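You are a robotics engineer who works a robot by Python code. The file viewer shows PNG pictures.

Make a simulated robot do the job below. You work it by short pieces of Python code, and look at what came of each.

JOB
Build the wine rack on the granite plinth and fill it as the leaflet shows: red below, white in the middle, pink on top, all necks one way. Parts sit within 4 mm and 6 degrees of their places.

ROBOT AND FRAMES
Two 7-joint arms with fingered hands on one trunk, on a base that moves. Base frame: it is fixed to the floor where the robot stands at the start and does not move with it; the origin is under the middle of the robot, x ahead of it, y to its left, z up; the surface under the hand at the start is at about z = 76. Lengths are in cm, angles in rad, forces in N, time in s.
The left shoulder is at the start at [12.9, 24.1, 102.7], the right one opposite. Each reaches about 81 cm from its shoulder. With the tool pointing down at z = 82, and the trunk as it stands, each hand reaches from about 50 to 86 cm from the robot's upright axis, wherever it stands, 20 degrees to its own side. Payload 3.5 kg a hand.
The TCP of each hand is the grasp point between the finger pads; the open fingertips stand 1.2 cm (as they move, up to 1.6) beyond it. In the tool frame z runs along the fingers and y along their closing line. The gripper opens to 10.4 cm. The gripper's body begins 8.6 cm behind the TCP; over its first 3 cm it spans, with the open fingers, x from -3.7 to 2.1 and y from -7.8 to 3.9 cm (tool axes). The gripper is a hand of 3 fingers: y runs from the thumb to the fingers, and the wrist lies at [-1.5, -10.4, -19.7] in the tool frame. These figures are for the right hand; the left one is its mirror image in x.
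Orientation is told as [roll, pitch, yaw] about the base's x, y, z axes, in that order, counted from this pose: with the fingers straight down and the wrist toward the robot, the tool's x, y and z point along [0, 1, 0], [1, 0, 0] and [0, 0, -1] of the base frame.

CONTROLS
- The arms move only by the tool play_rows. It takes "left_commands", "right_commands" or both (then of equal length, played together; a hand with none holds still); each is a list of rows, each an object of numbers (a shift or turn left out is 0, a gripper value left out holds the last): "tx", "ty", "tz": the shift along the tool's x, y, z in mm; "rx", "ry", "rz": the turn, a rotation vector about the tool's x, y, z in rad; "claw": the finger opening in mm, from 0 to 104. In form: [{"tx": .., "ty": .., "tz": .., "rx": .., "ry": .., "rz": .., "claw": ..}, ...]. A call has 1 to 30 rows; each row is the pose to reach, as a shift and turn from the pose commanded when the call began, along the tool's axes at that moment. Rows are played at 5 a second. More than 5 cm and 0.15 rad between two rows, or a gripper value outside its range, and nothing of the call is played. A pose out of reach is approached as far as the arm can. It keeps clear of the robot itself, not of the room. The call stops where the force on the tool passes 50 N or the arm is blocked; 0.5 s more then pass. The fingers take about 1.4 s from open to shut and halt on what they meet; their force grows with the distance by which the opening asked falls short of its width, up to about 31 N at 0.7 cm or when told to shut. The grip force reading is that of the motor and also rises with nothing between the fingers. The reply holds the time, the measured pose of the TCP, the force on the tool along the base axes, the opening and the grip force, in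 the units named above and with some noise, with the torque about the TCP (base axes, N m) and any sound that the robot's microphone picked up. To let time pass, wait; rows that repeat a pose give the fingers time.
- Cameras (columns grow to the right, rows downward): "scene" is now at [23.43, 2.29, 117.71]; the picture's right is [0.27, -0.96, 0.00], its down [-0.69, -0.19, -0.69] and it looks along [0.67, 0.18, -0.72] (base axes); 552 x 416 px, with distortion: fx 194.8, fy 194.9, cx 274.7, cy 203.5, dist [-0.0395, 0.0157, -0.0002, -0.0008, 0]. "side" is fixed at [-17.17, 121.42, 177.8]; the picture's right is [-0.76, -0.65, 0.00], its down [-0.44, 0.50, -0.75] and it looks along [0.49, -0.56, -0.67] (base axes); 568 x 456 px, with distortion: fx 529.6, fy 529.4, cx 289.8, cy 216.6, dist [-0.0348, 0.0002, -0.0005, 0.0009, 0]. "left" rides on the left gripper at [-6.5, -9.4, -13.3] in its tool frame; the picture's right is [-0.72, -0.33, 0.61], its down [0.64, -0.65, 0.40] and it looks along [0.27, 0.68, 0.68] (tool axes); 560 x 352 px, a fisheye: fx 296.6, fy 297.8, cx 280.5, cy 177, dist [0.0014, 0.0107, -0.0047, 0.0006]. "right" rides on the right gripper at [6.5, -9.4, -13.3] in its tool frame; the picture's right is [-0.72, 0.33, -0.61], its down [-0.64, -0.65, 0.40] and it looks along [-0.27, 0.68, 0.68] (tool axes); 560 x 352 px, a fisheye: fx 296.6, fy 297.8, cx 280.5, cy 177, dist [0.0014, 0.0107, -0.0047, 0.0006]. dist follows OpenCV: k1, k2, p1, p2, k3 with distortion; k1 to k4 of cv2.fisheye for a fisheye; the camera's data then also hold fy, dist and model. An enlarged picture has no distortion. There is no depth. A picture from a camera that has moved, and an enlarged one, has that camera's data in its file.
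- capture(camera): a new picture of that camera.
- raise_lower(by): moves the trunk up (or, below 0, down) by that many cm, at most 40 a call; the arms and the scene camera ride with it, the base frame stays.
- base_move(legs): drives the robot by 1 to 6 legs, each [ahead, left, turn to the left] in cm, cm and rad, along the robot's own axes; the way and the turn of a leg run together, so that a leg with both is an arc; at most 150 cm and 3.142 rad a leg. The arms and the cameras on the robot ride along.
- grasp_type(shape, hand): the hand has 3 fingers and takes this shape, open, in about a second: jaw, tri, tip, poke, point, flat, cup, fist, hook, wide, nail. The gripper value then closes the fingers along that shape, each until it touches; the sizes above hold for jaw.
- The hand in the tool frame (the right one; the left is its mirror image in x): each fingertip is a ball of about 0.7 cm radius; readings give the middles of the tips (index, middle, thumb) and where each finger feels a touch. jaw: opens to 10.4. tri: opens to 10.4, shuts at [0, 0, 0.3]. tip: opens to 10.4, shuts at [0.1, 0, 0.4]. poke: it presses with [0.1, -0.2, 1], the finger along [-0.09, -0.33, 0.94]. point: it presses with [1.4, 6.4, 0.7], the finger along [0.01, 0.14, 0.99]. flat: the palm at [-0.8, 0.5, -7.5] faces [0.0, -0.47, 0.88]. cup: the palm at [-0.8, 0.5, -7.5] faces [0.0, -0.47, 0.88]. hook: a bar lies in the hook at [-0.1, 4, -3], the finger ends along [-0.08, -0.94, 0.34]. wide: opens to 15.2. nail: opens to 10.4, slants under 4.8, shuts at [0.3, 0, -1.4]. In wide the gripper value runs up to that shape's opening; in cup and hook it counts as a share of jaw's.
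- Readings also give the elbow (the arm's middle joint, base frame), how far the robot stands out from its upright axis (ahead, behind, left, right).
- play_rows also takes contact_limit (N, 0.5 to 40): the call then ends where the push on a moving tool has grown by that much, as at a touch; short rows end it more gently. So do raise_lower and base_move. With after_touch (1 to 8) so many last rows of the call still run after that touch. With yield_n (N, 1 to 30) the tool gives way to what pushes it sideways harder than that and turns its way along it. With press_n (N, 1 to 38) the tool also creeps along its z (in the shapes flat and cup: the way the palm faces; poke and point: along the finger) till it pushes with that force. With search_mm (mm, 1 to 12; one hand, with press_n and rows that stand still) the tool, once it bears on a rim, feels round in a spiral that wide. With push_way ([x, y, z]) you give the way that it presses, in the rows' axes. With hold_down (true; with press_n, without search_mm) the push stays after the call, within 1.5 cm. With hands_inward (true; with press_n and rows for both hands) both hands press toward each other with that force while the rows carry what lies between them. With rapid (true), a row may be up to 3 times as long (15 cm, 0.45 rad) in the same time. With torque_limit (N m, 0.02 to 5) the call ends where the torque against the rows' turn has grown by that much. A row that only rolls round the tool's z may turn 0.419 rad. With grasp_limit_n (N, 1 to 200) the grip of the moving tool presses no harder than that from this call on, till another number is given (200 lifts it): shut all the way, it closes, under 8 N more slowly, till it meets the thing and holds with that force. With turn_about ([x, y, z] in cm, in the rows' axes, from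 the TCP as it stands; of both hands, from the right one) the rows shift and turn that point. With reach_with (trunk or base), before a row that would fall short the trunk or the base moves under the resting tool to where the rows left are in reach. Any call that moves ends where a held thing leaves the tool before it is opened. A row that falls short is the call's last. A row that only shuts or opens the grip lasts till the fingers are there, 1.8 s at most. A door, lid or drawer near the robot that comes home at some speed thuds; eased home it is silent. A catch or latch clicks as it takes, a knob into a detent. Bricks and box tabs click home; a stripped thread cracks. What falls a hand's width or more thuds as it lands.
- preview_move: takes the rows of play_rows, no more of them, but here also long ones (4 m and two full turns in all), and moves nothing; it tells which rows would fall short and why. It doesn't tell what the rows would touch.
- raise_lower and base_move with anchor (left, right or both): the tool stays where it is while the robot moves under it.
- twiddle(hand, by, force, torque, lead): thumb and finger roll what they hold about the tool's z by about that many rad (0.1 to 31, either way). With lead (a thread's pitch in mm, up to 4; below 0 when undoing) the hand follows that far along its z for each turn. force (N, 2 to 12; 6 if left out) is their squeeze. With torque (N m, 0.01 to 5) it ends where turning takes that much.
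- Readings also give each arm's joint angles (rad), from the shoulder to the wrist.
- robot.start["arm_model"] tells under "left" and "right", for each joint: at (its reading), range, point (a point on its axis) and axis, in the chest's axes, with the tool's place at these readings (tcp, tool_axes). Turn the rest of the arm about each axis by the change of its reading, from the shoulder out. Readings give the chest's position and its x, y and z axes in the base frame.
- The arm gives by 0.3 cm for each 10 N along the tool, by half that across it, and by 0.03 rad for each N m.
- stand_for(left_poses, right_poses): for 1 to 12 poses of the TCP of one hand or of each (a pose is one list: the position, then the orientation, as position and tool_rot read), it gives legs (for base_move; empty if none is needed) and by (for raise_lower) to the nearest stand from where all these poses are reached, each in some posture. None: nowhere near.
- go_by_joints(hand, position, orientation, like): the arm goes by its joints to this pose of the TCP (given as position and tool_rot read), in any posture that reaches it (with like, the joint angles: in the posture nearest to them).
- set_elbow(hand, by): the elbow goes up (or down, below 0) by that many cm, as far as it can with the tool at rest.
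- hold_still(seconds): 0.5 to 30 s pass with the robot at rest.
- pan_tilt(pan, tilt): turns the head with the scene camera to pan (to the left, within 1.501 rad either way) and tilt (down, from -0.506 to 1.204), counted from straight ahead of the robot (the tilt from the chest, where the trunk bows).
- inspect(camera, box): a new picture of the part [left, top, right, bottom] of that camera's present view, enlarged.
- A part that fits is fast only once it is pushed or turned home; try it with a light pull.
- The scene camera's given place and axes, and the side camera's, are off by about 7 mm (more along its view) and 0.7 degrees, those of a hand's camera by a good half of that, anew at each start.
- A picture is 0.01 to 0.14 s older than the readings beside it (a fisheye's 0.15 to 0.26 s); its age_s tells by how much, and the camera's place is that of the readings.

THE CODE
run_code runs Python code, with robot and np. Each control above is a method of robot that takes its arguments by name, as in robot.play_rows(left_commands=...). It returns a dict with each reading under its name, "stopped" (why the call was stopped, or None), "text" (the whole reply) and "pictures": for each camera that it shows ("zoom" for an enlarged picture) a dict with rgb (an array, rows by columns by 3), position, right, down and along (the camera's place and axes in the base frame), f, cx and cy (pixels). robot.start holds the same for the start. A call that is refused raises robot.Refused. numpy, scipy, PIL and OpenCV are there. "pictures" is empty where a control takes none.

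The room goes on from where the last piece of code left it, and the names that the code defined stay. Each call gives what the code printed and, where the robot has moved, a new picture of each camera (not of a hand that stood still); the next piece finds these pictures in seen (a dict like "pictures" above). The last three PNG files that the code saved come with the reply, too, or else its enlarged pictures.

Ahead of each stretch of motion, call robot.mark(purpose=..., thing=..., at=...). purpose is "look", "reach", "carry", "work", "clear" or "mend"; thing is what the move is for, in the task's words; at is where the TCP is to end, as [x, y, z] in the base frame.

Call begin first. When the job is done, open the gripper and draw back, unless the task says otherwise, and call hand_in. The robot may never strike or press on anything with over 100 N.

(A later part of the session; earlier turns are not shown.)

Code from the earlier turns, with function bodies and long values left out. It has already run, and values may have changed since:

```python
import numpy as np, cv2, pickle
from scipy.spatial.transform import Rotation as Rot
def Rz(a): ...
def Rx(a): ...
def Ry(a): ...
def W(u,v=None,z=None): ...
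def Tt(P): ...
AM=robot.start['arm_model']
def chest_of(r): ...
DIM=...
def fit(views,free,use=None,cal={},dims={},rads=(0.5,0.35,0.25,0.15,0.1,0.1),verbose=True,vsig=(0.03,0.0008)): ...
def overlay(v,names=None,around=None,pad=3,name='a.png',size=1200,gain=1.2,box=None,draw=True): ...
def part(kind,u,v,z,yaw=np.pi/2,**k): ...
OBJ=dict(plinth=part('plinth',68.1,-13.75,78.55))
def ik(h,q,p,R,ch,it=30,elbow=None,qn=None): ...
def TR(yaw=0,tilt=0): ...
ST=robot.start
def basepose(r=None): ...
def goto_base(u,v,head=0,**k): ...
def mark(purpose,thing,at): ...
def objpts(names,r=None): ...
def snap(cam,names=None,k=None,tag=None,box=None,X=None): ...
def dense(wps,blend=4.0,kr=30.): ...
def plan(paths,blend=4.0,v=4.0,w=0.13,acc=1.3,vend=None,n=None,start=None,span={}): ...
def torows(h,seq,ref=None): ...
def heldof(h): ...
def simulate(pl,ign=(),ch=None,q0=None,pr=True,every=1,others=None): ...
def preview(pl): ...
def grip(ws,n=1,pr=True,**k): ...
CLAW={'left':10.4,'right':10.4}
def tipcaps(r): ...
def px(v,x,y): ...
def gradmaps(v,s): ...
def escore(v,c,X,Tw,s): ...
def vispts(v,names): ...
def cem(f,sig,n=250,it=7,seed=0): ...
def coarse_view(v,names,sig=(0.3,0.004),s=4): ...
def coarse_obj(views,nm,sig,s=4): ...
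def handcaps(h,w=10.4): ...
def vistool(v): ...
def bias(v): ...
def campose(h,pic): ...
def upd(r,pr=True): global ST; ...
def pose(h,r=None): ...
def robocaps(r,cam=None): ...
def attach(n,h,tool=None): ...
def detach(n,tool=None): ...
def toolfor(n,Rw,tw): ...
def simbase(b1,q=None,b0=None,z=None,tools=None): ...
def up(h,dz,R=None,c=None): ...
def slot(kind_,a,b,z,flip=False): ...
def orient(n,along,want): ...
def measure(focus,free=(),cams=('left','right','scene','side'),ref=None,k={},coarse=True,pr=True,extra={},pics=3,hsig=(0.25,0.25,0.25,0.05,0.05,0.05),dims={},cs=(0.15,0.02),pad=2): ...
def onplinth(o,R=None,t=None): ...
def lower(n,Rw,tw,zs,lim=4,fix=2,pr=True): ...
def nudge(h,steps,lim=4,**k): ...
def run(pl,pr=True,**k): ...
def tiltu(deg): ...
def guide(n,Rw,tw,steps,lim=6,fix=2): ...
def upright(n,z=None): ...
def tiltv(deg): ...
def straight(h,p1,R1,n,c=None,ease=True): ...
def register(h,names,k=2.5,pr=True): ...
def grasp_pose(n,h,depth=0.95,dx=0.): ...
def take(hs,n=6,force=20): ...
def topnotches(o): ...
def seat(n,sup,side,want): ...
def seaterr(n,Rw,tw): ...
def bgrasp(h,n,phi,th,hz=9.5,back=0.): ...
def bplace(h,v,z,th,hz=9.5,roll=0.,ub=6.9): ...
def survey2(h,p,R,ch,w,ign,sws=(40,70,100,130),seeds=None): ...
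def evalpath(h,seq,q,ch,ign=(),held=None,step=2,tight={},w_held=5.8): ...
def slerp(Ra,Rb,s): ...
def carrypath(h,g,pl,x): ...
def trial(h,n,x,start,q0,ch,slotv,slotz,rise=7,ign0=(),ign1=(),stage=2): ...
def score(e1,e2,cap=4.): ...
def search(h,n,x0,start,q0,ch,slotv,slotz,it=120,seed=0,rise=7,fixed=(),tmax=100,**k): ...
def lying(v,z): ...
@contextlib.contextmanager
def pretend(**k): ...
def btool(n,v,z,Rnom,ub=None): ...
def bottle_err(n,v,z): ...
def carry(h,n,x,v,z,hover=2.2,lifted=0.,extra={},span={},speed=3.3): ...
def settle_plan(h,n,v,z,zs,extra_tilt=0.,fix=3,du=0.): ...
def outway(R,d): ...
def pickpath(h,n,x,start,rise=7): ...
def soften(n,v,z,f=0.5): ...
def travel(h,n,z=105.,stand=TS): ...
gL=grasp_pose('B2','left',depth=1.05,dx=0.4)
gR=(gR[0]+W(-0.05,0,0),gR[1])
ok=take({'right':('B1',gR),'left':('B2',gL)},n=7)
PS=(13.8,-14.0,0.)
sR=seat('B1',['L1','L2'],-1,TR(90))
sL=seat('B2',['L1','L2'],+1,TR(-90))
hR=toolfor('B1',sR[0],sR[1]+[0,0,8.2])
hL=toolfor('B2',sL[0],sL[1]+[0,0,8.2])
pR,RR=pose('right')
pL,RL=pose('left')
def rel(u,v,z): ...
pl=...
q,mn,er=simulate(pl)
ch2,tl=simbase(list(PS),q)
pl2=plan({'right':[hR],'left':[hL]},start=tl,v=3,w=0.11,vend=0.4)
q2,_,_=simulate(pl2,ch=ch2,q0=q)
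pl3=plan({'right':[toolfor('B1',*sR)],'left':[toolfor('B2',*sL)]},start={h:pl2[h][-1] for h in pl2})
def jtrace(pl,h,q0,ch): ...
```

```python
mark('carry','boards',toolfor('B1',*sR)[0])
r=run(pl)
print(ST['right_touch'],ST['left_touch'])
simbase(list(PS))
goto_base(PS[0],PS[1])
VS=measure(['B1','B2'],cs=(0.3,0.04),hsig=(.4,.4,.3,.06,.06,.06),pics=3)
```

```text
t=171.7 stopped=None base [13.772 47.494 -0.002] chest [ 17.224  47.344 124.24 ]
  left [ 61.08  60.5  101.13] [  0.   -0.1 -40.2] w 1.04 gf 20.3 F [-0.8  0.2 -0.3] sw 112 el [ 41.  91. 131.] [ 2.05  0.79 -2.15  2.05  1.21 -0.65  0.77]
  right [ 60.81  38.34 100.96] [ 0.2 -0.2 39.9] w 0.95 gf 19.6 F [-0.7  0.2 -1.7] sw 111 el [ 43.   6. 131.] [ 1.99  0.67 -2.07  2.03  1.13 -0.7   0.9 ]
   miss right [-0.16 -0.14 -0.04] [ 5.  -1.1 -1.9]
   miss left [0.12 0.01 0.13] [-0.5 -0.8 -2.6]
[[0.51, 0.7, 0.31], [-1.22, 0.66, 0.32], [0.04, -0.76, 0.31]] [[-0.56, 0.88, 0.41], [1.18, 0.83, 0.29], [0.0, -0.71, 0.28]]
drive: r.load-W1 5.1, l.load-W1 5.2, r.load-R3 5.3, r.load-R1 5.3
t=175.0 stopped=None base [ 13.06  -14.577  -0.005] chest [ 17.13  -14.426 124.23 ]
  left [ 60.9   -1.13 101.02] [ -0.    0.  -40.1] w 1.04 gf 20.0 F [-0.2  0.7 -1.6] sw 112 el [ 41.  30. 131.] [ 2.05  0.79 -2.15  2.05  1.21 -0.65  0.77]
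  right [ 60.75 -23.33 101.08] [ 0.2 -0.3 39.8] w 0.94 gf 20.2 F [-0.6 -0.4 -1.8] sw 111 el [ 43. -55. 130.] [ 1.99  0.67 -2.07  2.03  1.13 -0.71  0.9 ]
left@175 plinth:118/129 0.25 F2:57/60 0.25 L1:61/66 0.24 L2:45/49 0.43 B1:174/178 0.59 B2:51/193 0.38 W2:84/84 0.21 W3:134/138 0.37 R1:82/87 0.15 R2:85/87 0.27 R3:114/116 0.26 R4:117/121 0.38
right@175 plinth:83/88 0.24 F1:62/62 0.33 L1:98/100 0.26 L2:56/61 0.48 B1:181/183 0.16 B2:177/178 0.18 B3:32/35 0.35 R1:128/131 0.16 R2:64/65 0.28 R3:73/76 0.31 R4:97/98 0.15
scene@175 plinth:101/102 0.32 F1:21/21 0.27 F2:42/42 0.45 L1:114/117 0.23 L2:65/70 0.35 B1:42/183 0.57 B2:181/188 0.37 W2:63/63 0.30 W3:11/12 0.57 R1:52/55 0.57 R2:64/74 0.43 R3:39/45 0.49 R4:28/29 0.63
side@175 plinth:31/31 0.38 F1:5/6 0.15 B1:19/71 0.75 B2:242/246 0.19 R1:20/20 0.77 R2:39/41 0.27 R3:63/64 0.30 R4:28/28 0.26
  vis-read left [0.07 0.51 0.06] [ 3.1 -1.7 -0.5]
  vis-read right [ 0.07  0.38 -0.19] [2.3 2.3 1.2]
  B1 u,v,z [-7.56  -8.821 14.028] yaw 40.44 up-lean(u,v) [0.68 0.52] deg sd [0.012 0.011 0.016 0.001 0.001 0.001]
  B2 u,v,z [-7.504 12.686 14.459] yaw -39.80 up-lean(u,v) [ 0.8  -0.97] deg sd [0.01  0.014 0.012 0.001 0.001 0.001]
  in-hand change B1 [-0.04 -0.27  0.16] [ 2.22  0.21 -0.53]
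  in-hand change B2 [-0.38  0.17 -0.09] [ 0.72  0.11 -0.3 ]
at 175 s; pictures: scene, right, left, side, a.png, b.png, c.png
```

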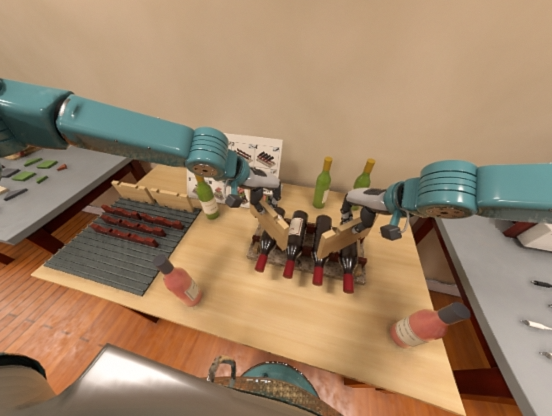

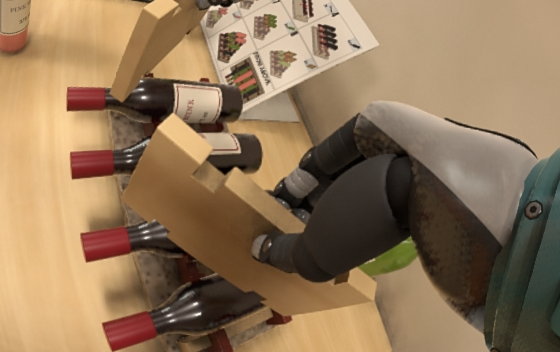

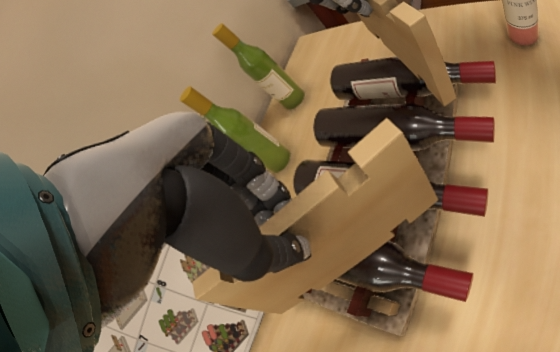

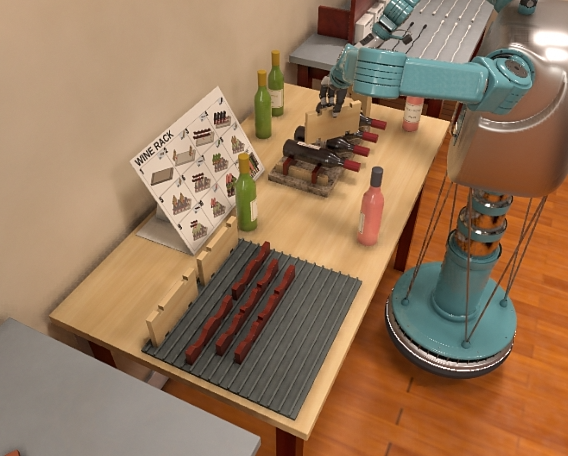

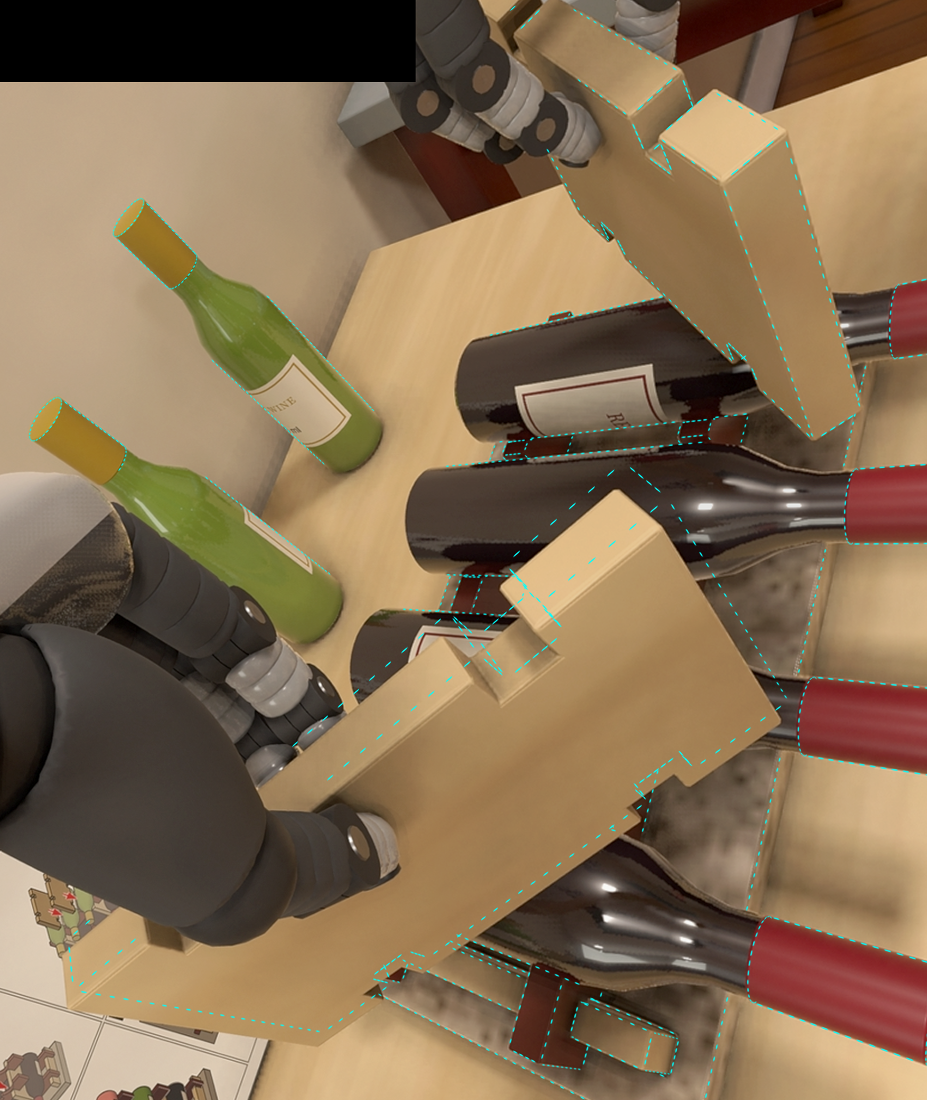

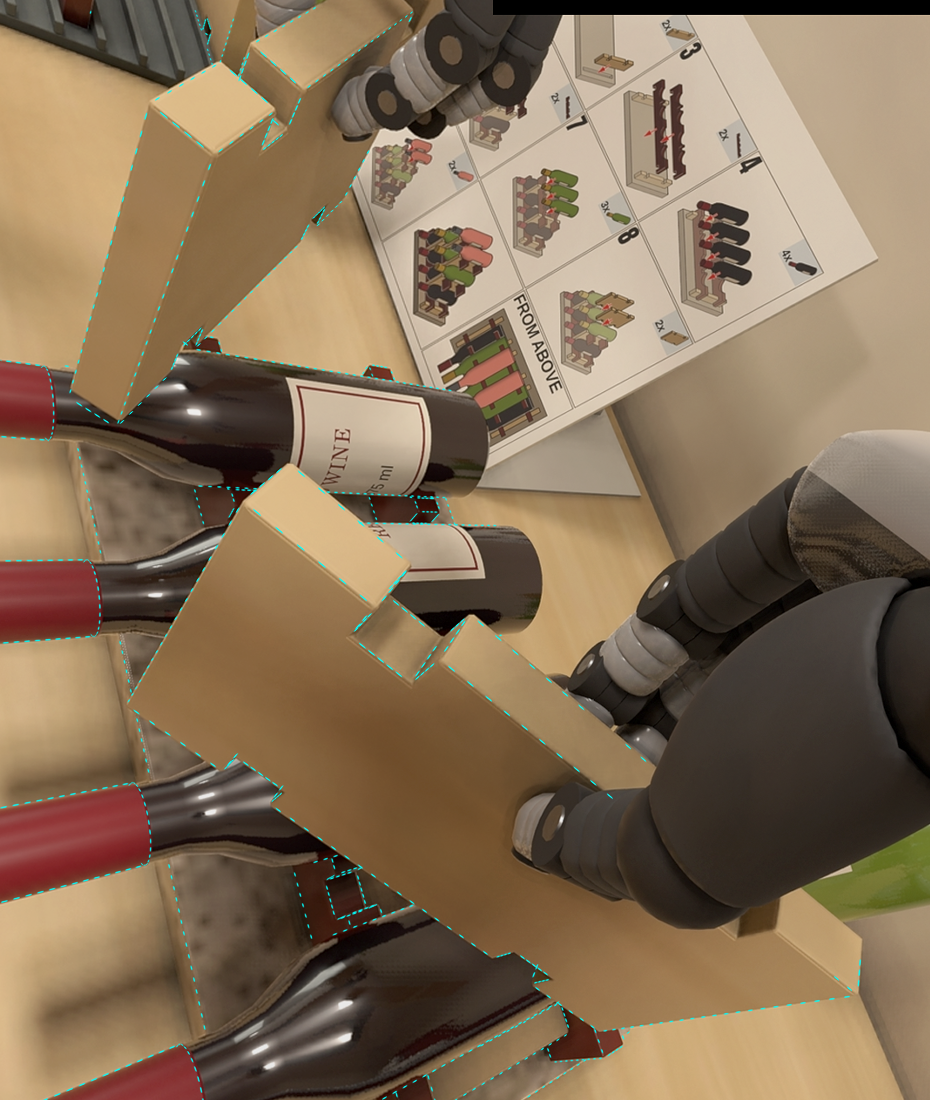

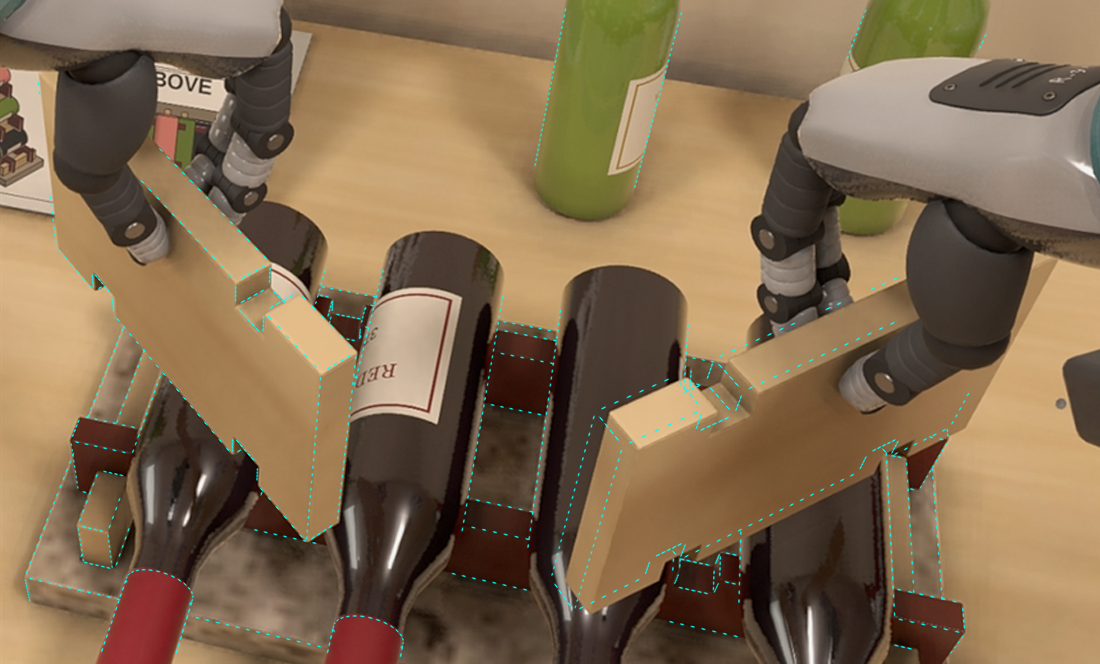

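```python
def inhand(n,sig=(.4,.4,.3,.06,.06,.06),cs=(0.3,0.04),name=None,dims={}):
    h=OBJ[n]['hand'];old=dict(OBJ[n]);sav=ST['pose_'+h];pic=robot.capture(camera=h)['pictures'][h];ST['pose_'+h]=campose(h,pic)
    X=objpts([n]);detach(n)
    try:
        v=snap(h,X=X);v['sig']=(1e-4,1e-6);v['objs']={n:OBJ[n]}
        coarse_obj([v],n,np.array([cs[0]]*3+[cs[1]]*3),s=3)
        v['objs'][n]=OBJ[n]
        fit([v],[(OBJ[n],sig)],use=[n],rads=(0.25,0.15,0.1,0.1),dims=dims)
        if name: overlay(v,around=[n],name=name,size=1000)
    finally: attach(n,h);ST['pose_'+h]=sav
    o=OBJ[n];print('  in hand',n,'t',o['t'].round(2),'change',(o['t']-old['t']).round(2),np.degrees(Rot.from_matrix(o['R']@old['R'].T).as_rotvec()).round(2),'up in tool',o['R'][:,2].round(3),'x',o['R'][:,0].round(3));return v
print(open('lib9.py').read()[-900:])
upd(ST,False)
v1=inhand('B1',name='a.png');v2=inhand('B2',name='b.png');print(DIM['Hb'])
```

```text
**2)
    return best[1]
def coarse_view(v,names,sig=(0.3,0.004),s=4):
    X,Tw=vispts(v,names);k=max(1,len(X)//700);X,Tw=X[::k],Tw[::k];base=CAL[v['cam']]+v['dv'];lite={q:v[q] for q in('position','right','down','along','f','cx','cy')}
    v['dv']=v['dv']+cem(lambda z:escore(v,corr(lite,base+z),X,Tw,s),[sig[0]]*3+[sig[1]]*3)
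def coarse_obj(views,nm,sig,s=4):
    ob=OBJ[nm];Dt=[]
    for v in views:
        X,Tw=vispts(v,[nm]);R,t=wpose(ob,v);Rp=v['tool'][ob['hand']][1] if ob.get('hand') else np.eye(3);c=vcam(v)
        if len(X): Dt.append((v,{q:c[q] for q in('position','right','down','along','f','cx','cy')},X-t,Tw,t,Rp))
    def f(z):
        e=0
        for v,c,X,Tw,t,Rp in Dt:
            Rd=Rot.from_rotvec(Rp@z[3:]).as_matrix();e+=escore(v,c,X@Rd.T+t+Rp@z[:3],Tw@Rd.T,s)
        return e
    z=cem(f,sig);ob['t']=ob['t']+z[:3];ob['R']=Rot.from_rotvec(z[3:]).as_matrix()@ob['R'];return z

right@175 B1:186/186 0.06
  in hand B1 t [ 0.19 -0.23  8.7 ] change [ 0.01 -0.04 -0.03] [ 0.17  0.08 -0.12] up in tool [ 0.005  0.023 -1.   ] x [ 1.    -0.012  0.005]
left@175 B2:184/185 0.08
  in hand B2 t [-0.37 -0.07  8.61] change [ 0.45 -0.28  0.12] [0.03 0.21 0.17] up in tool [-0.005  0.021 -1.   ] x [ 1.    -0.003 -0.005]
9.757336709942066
at 175 s; pictures: a.png, b.png
```

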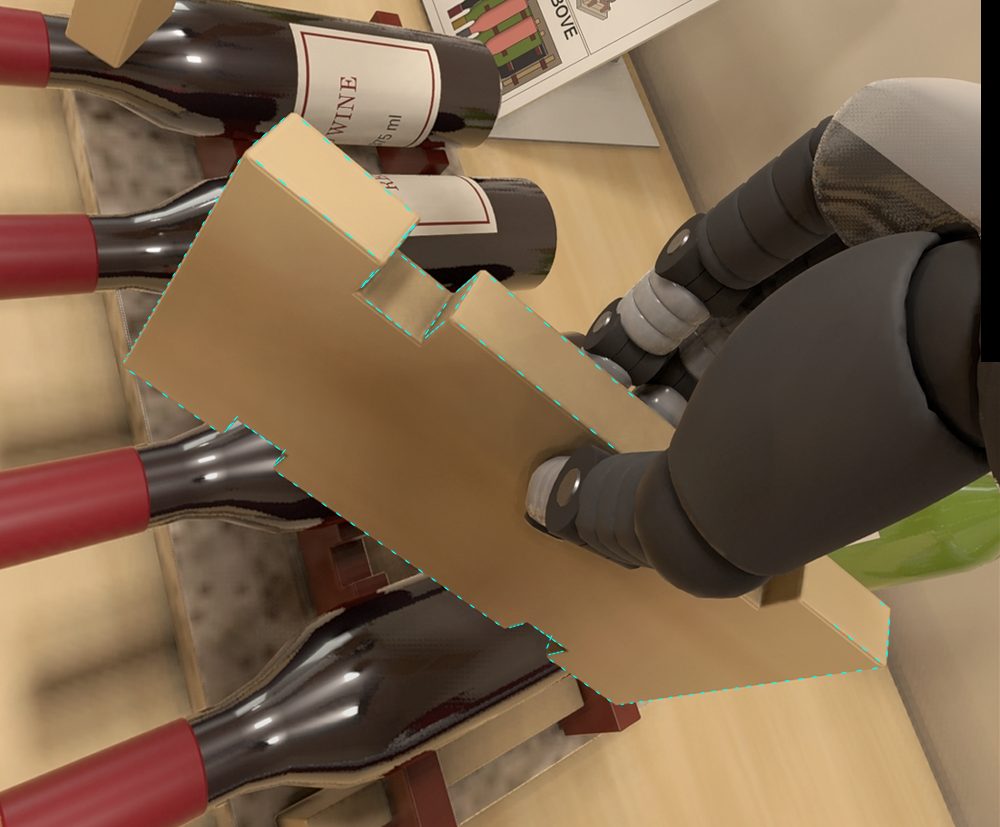

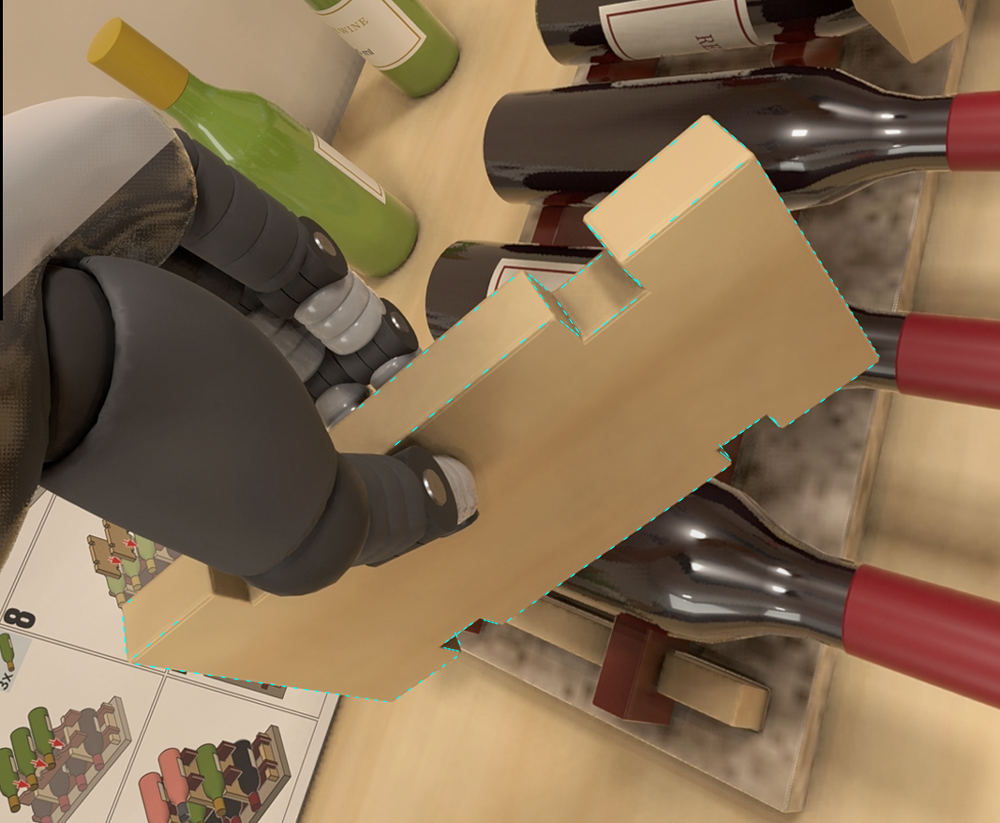

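```python
sR=seat('B1',['L1','L2'],-1,TR(90));sL=seat('B2',['L1','L2'],+1,TR(-90))
hR=toolfor('B1',sR[0],sR[1]+[0,0,7.6]);hL=toolfor('B2',sL[0],sL[1]+[0,0,7.6])
pl=plan({'right':[(hR[0]+[0,0,2.5],hR[1]),hR],'left':[(hL[0]+[0,0,2.5],hL[1]),hL]},blend=2,v=3,w=0.09,vend=0.25);simulate(pl);preview(pl)
mark('carry','boards',toolfor('B1',*sR)[0])
r=run(pl)
VS=measure(['B1','B2','L1','L2'],cs=(0.2,0.02),hsig=(.2,.2,.2,.02,.02,.02),pics=3)
seaterr('B1',*sR);seaterr('B2',*sL)
```

```text
rows 17 | l.load-R2 2.3@16, r.load-R4 2.3@16, l.load-R1 2.3@16, r.load-R3 2.3@16, l.load-L1 5.2@16, l.load-L2 5.2@16, r.load-L2 5.2@16, r.load-L1 5.2@16, l-r 7.9@0
   right ikerr 0.01 end [ 1.61  0.45 -1.73  1.16  2.19 -0.99 -1.08] sw 97 margin [0.98 0.85 0.46 0.5  0.67 1.   1.92] maxstep 0.25
   left ikerr 0.01 end [ 1.62  0.47 -1.76  1.16  2.22 -0.99 -1.12] sw 99 margin [0.92 0.87 0.4  0.48 0.63 1.   1.88] maxstep 0.24
preview: every row is in reach
left fingertips at the last pose, as now bent (base frame): [[67.3, 12.1, 96.5], [68.8, 12.5, 96.5], [67.1, 14.5, 96.5]]
right fingertips at the last pose, as now bent (base frame): [[71.0, -1.9, 96.3], [72.7, -1.3, 96.3], [72.3, -4.0, 96.5]]
t=179.5 stopped=None base [ 13.052 -14.533  -0.005] chest [ 17.055 -14.217 124.04 ]
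  left [68.44 -5.63 96.87] [ -0.3  -1.1 -90.1] w 0.93 gf 20.1 F [ 0.  0. -1.] sw 97 el [ 47.  21. 121.] [ 1.6   0.46 -1.72  1.15  2.18 -1.01 -1.1 ]
  right [ 68.3  -22.69  96.75] [ 0.4 -1.2 89.1] w 0.93 gf 20.2 F [ 0.8  0.6 -1. ] sw 96 el [ 47. -49. 122.] [ 1.6   0.45 -1.72  1.16  2.17 -0.99 -1.08]
   miss right [-0.06 -0.09 -0.08] [-1.   2.3 -3.8]
   miss left [-0.07 -0.13  0.13] [2.2 1.2 0.8]
left@180 plinth:86/86 0.15 F2:59/86 0.35 L1:75/102 0.22 L2:77/80 0.22 B1:128/130 0.21 B2:179/186 0.16 W2:33/33 0.21 R1:108/108 0.22 R2:78/78 0.12 R3:81/85 0.33 R4:84/85 0.29 P2:32/38 0.78
right@180 plinth:73/73 0.10 F1:62/86 0.33 L1:78/101 0.17 L2:53/57 0.39 M1:219/228 0.30 M2:220/227 0.48 S1:131/133 0.22 S2:142/148 0.32 B1:191/191 0.17 B2:132/135 0.21 B3:140/142 0.47 B4:207/212 0.50 W1:14/14 0.23 W2:38/39 0.27 R1:60/60 0.09 R2:84/85 0.11 R3:69/69 0.17 R4:95/95 0.27 P1:27/28 0.36
scene@180 plinth:116/117 0.38 F1:44/44 0.27 F2:58/58 0.31 L1:139/142 0.34 L2:109/109 0.19 B1:164/176 0.41 B2:167/181 0.36 W2:66/66 0.62 R1:108/109 0.46 R2:107/108 0.47 R3:91/92 0.44 R4:40/40 0.56
side@180 plinth:114/121 0.52 F1:6/6 0.46 F2:81/85 0.15 L1:63/64 0.22 L2:63/64 0.24 B1:26/28 0.32 B2:248/250 0.22 W3:29/29 0.80 R1:130/130 0.43 R2:44/44 0.42 R3:30/31 0.34
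  vis-read left [ 0.25  0.08 -0.06] [ 1.7 -1.4  0.6]
  vis-read right [ 0.16  0.11 -0.08] [ 0.6 -2.9  2.1]
  B1 u,v,z [ 0.188 -8.559  9.876] yaw -2.06 up-lean(u,v) [-0.52 -0.38] deg sd [0.01  0.009 0.012 0.001 0.001 0.001]
  B2 u,v,z [ 0.248  8.309 10.03 ] yaw -1.20 up-lean(u,v) [-0.27  0.45] deg sd [0.01  0.01  0.01  0.001 0.001 0.001]
  in-hand change B1 [-0.07  0.02 -0.04] [-0.43 -0.53  1.98]
  in-hand change B2 [0.08 0.1  0.04] [-0.66  0.24  1.32]
  error at the two notches (u,v,z): [[0.18, 0.21, 7.44], [0.17, -0.14, 7.53]] lean [-0.5 -0.4]
  error at the two notches (u,v,z): [[0.26, -0.02, 7.61], [0.26, -0.22, 7.66]] lean [-0.3  0.5]
at 180 s; pictures: scene, right, left, side, a.png, b.png, c.png
```

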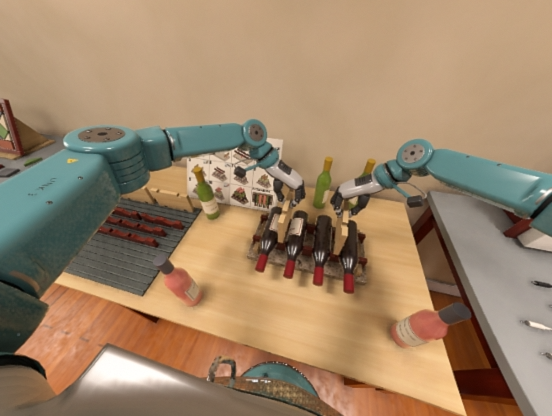

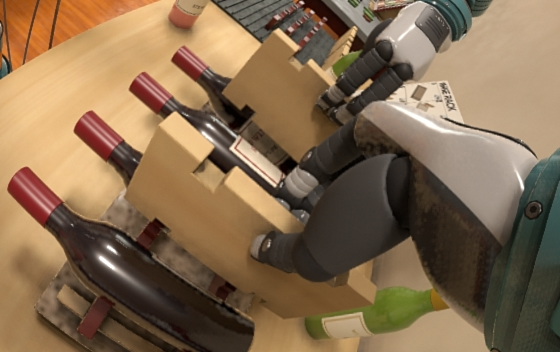

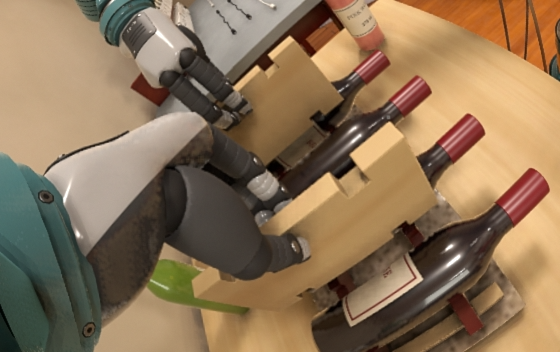

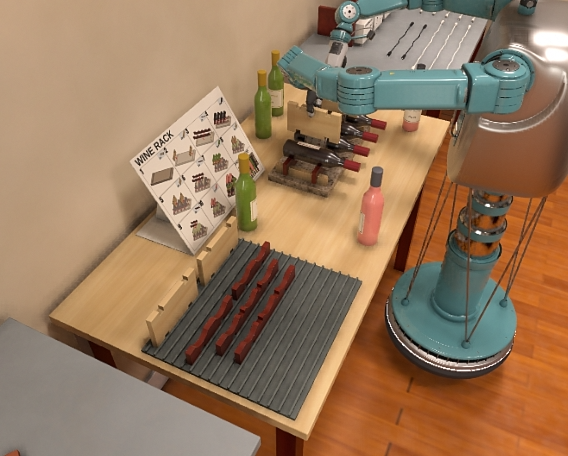

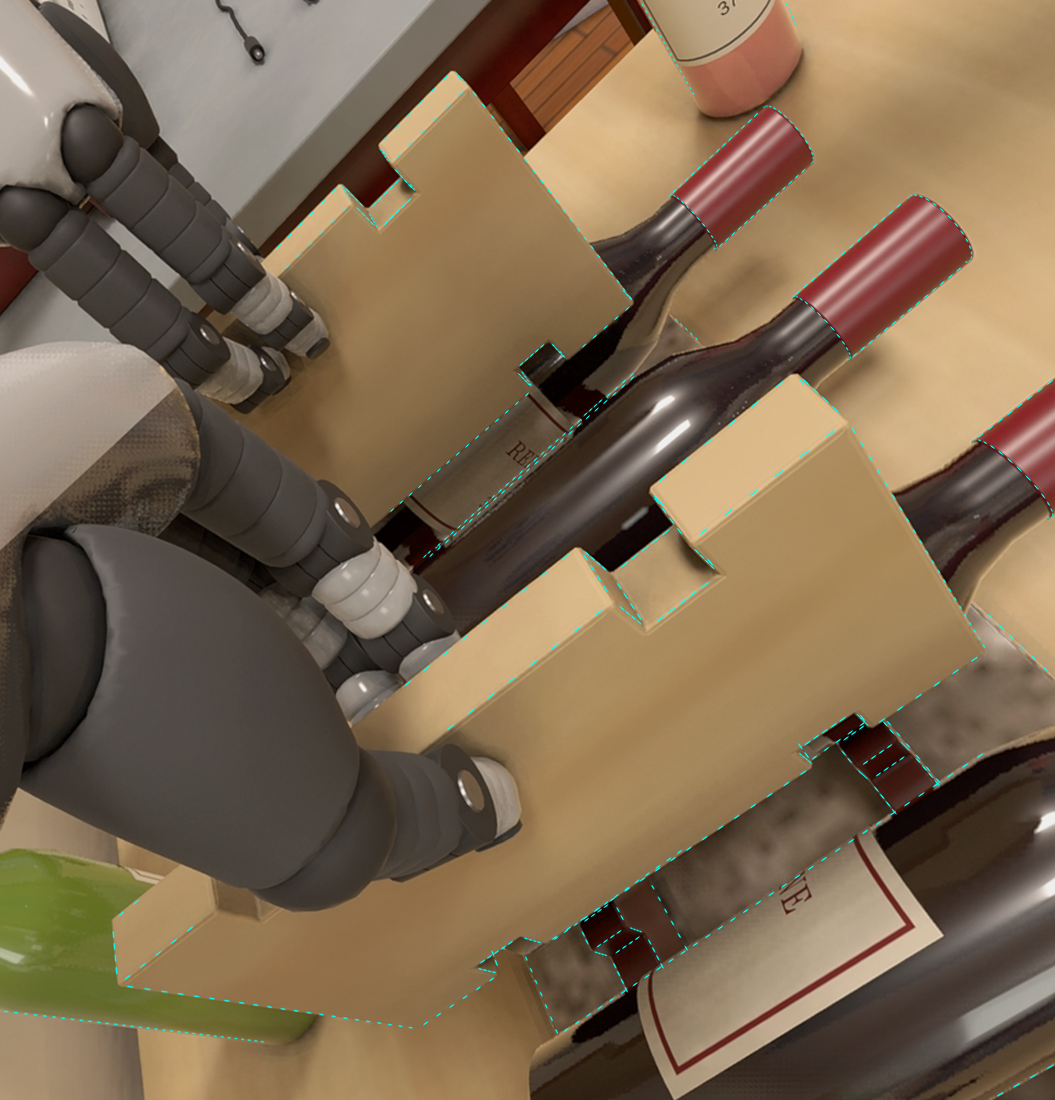

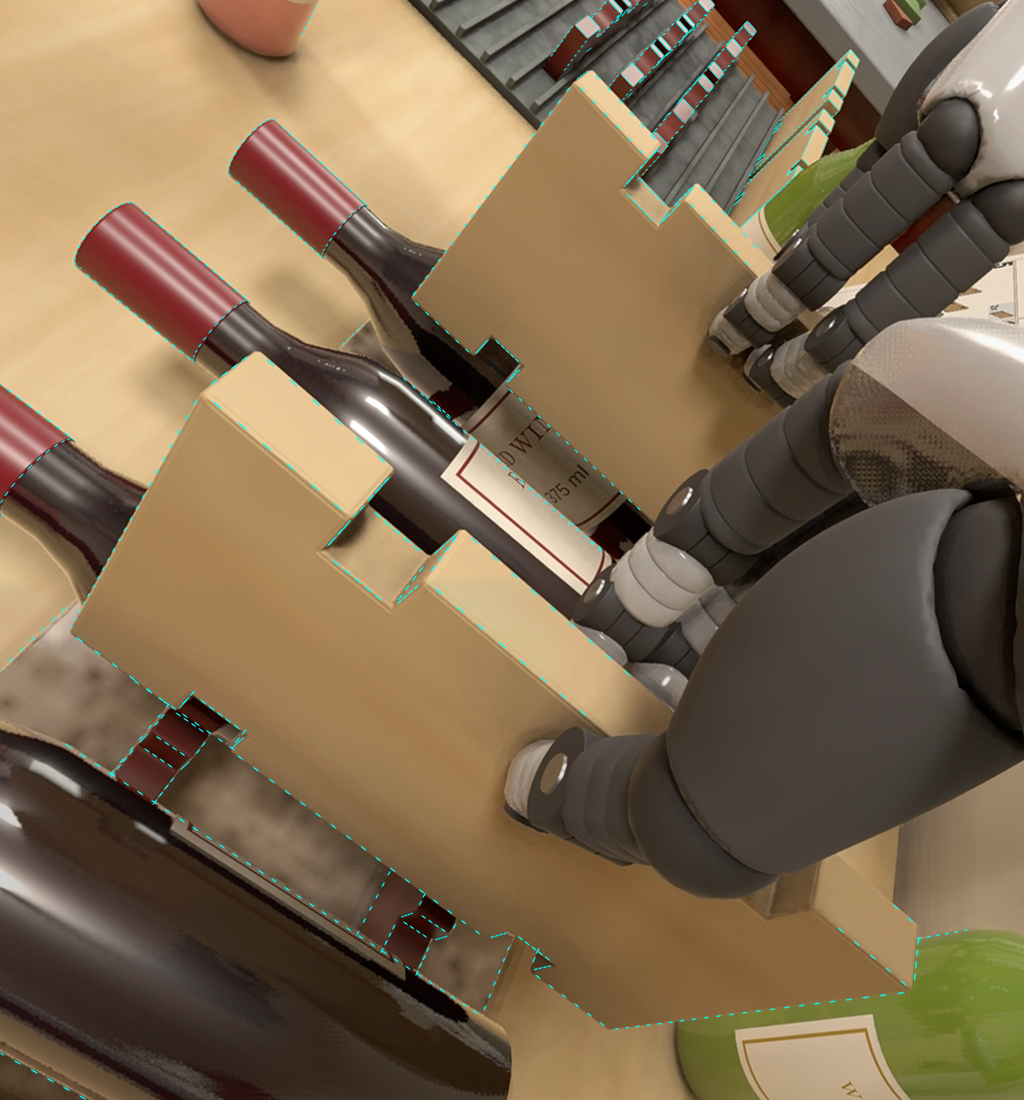

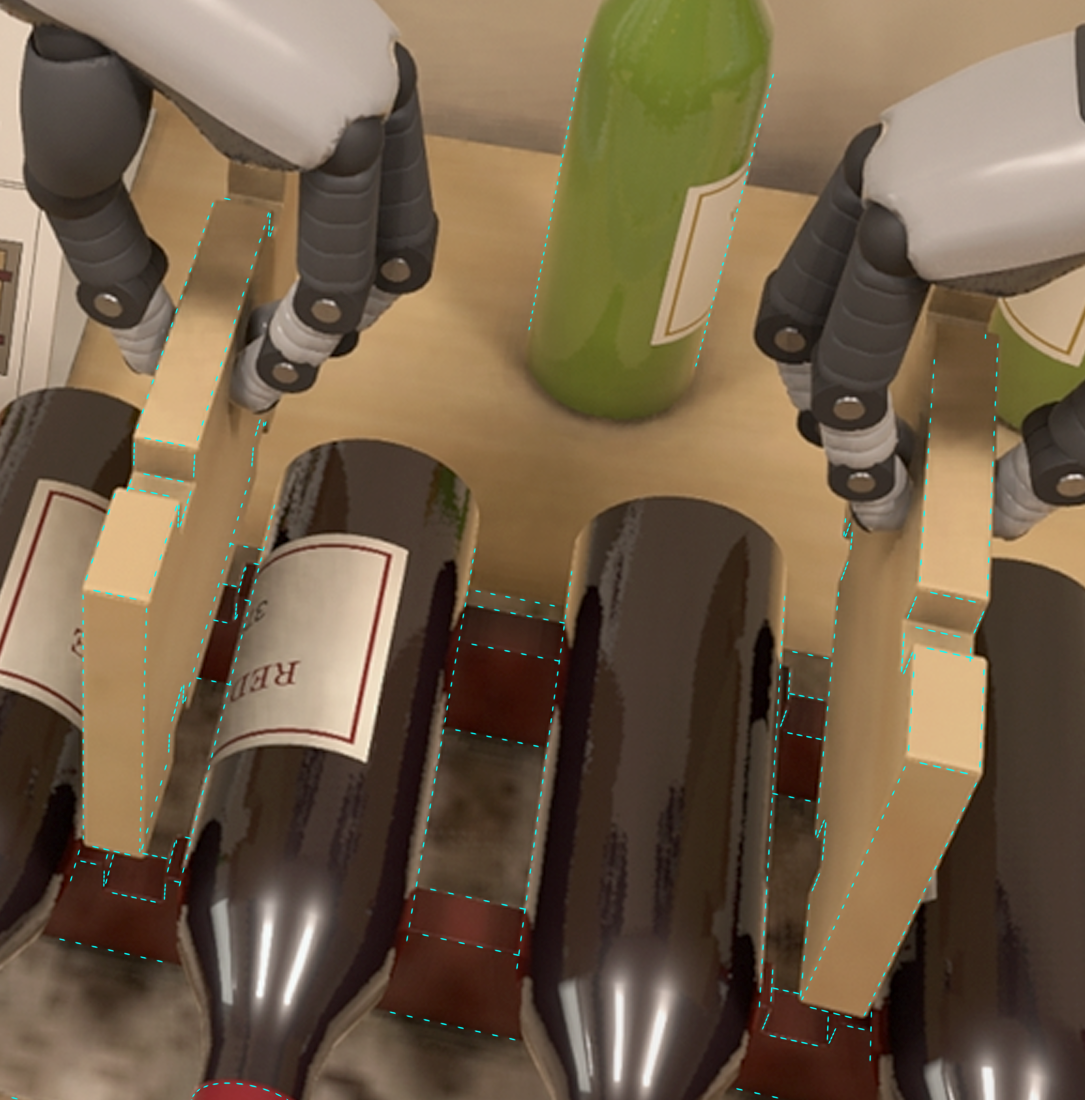

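```python
def gseq(n,Rw,tw,steps,fix=2,gain=1.):
    o=OBJ[n];h=o['hand'];p0,Ra=pose(h);seq=[];A=OBJ['plinth']['R']@Rz(-np.pi/2)
    steps=[(0,0,s) if np.isscalar(s) else s for s in steps]
    T=[(A@Ry(np.radians(s[3] if len(s)>3 else 0))@Rx(np.radians(s[4] if len(s)>4 else 0))@A.T@Rw,tw+A@np.array(s[:3],float)) for s in steps]
    e=p0+Ra@o['t']-T[0][1];e[2]=0;er=Rot.from_matrix(Ra@o['R']@T[0][0].T).as_rotvec()
    for i,(R,t) in enumerate(T):
        f=1-gain*min(1,(i+1)/fix);p,Rt=toolfor(n,Rot.from_rotvec(er*f).as_matrix()@R,t+e*f);seq.append((p,Rt,CLAW[h]))
    return h,seq
def guide2(S,steps,lim=4,fix=2,gain=1.):
    pl=dict(gseq(n,*s,steps[n] if isinstance(steps,dict) else steps,fix,gain) for n,s in S.items())
    r=run(pl,pr=False,**({'contact_limit':lim} if lim else {}))
    print('t=%.1f stopped=%s'%(r['clock'],(r['stopped'] or '')[:60]))
    for n in S:
        o=OBJ[n];h=o['hand'];p,R=pose(h);print('  ',n,'F',Tt(r[h+'_contact_force']).round(1),'M',Tt(r[h+'_moment']).round(2),'| by readings',onplinth(o,R@o['R'],p+R@o['t']))
    return r
S={'B1':sR,'B2':sL}
guide2(S,[7.2,6.7,6.2,5.7,5.2,4.7,4.2,3.75,3.35,3.1,2.95,2.9],lim=4,fix=3)
VS=measure(['B1','B2','L1','L2'],cs=(0.15,0.02),hsig=(.2,.2,.2,.02,.02,.02),pics=3)
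seaterr('B1',*sR);seaterr('B2',*sL)
```

```text
t=182.3 stopped=
   B1 F [ 0.4  0.7 -2.4] M [-0.02 -0.   -0.02] | by readings u,v,z [-0.14  -8.544  5.212] yaw 0.03 up-lean(u,v) [-0.04  0.12] deg
   B2 F [-0.1  0.5 -1.3] M [-0.02 -0.01  0.03] | by readings u,v,z [-0.248  8.336  5.385] yaw -0.01 up-lean(u,v) [0.01 0.  ] deg
left@182 plinth:74/74 0.11 F2:52/70 0.19 L1:47/76 0.17 L2:15/15 0.39 B1:89/89 0.19 B2:188/188 0.13 W2:27/27 0.14 R1:100/100 0.21 R2:66/66 0.06 R3:102/102 0.28 R4:57/60 0.22 P2:14/16 0.49
right@182 plinth:66/66 0.11 F1:62/82 0.21 L1:46/75 0.23 L2:9/10 0.46 M1:137/146 0.33 M2:214/225 0.51 S1:150/154 0.28 S2:140/146 0.28 B1:166/166 0.18 B2:89/89 0.22 B3:120/122 0.30 B4:206/210 0.43 W1:21/21 0.30 W2:38/41 0.34 R1:59/60 0.14 R2:98/98 0.13 R3:66/66 0.13 R4:96/96 0.17 P1:5/6 1.10
scene@182 plinth:109/112 0.39 F1:44/44 0.30 F2:58/58 0.30 L1:98/99 0.33 L2:95/96 0.21 B1:164/166 0.35 B2:164/172 0.48 W2:42/42 0.45 W3:3/4 0.47 R1:111/111 0.43 R2:98/101 0.37 R3:88/88 0.31 R4:36/36 0.46
side@182 plinth:121/122 0.58 F1:6/6 0.40 F2:82/85 0.16 L1:64/64 0.16 L2:64/64 0.23 B1:9/9 0.27 B2:177/178 0.25 W3:14/14 0.92 R1:129/130 0.35 R2:41/41 0.31 R3:45/45 0.30
  vis-read left [ 0.22 -0.05 -0.11] [-0.8 -0.4  0.7]
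  vis-read right [ 0.12 -0.05 -0.  ] [-0.9 -2.7  1.1]
  B1 u,v,z [ 0.017 -8.573  5.196] yaw 0.51 up-lean(u,v) [-0.26  0.04] deg sd [0.011 0.012 0.013 0.002 0.001 0.001]
  B2 u,v,z [-0.1    8.352  5.261] yaw 0.43 up-lean(u,v) [-0.36 -0.39] deg sd [0.011 0.011 0.011 0.001 0.001 0.001]
  in-hand change B1 [-0.01  0.03  0.01] [-0.12 -0.06 -0.43]
  in-hand change B2 [-0.07 -0.07  0.01] [ 0.43  0.36 -0.41]
  error at the two notches (u,v,z): [[0.0, -0.02, 2.78], [0.0, 0.06, 2.82]] lean [-0.3  0. ]
  error at the two notches (u,v,z): [[-0.09, -0.11, 2.84], [-0.09, -0.04, 2.9]] lean [-0.4 -0.4]
at 182 s; pictures: scene, right, left, side, a.png, b.png, c.png
```

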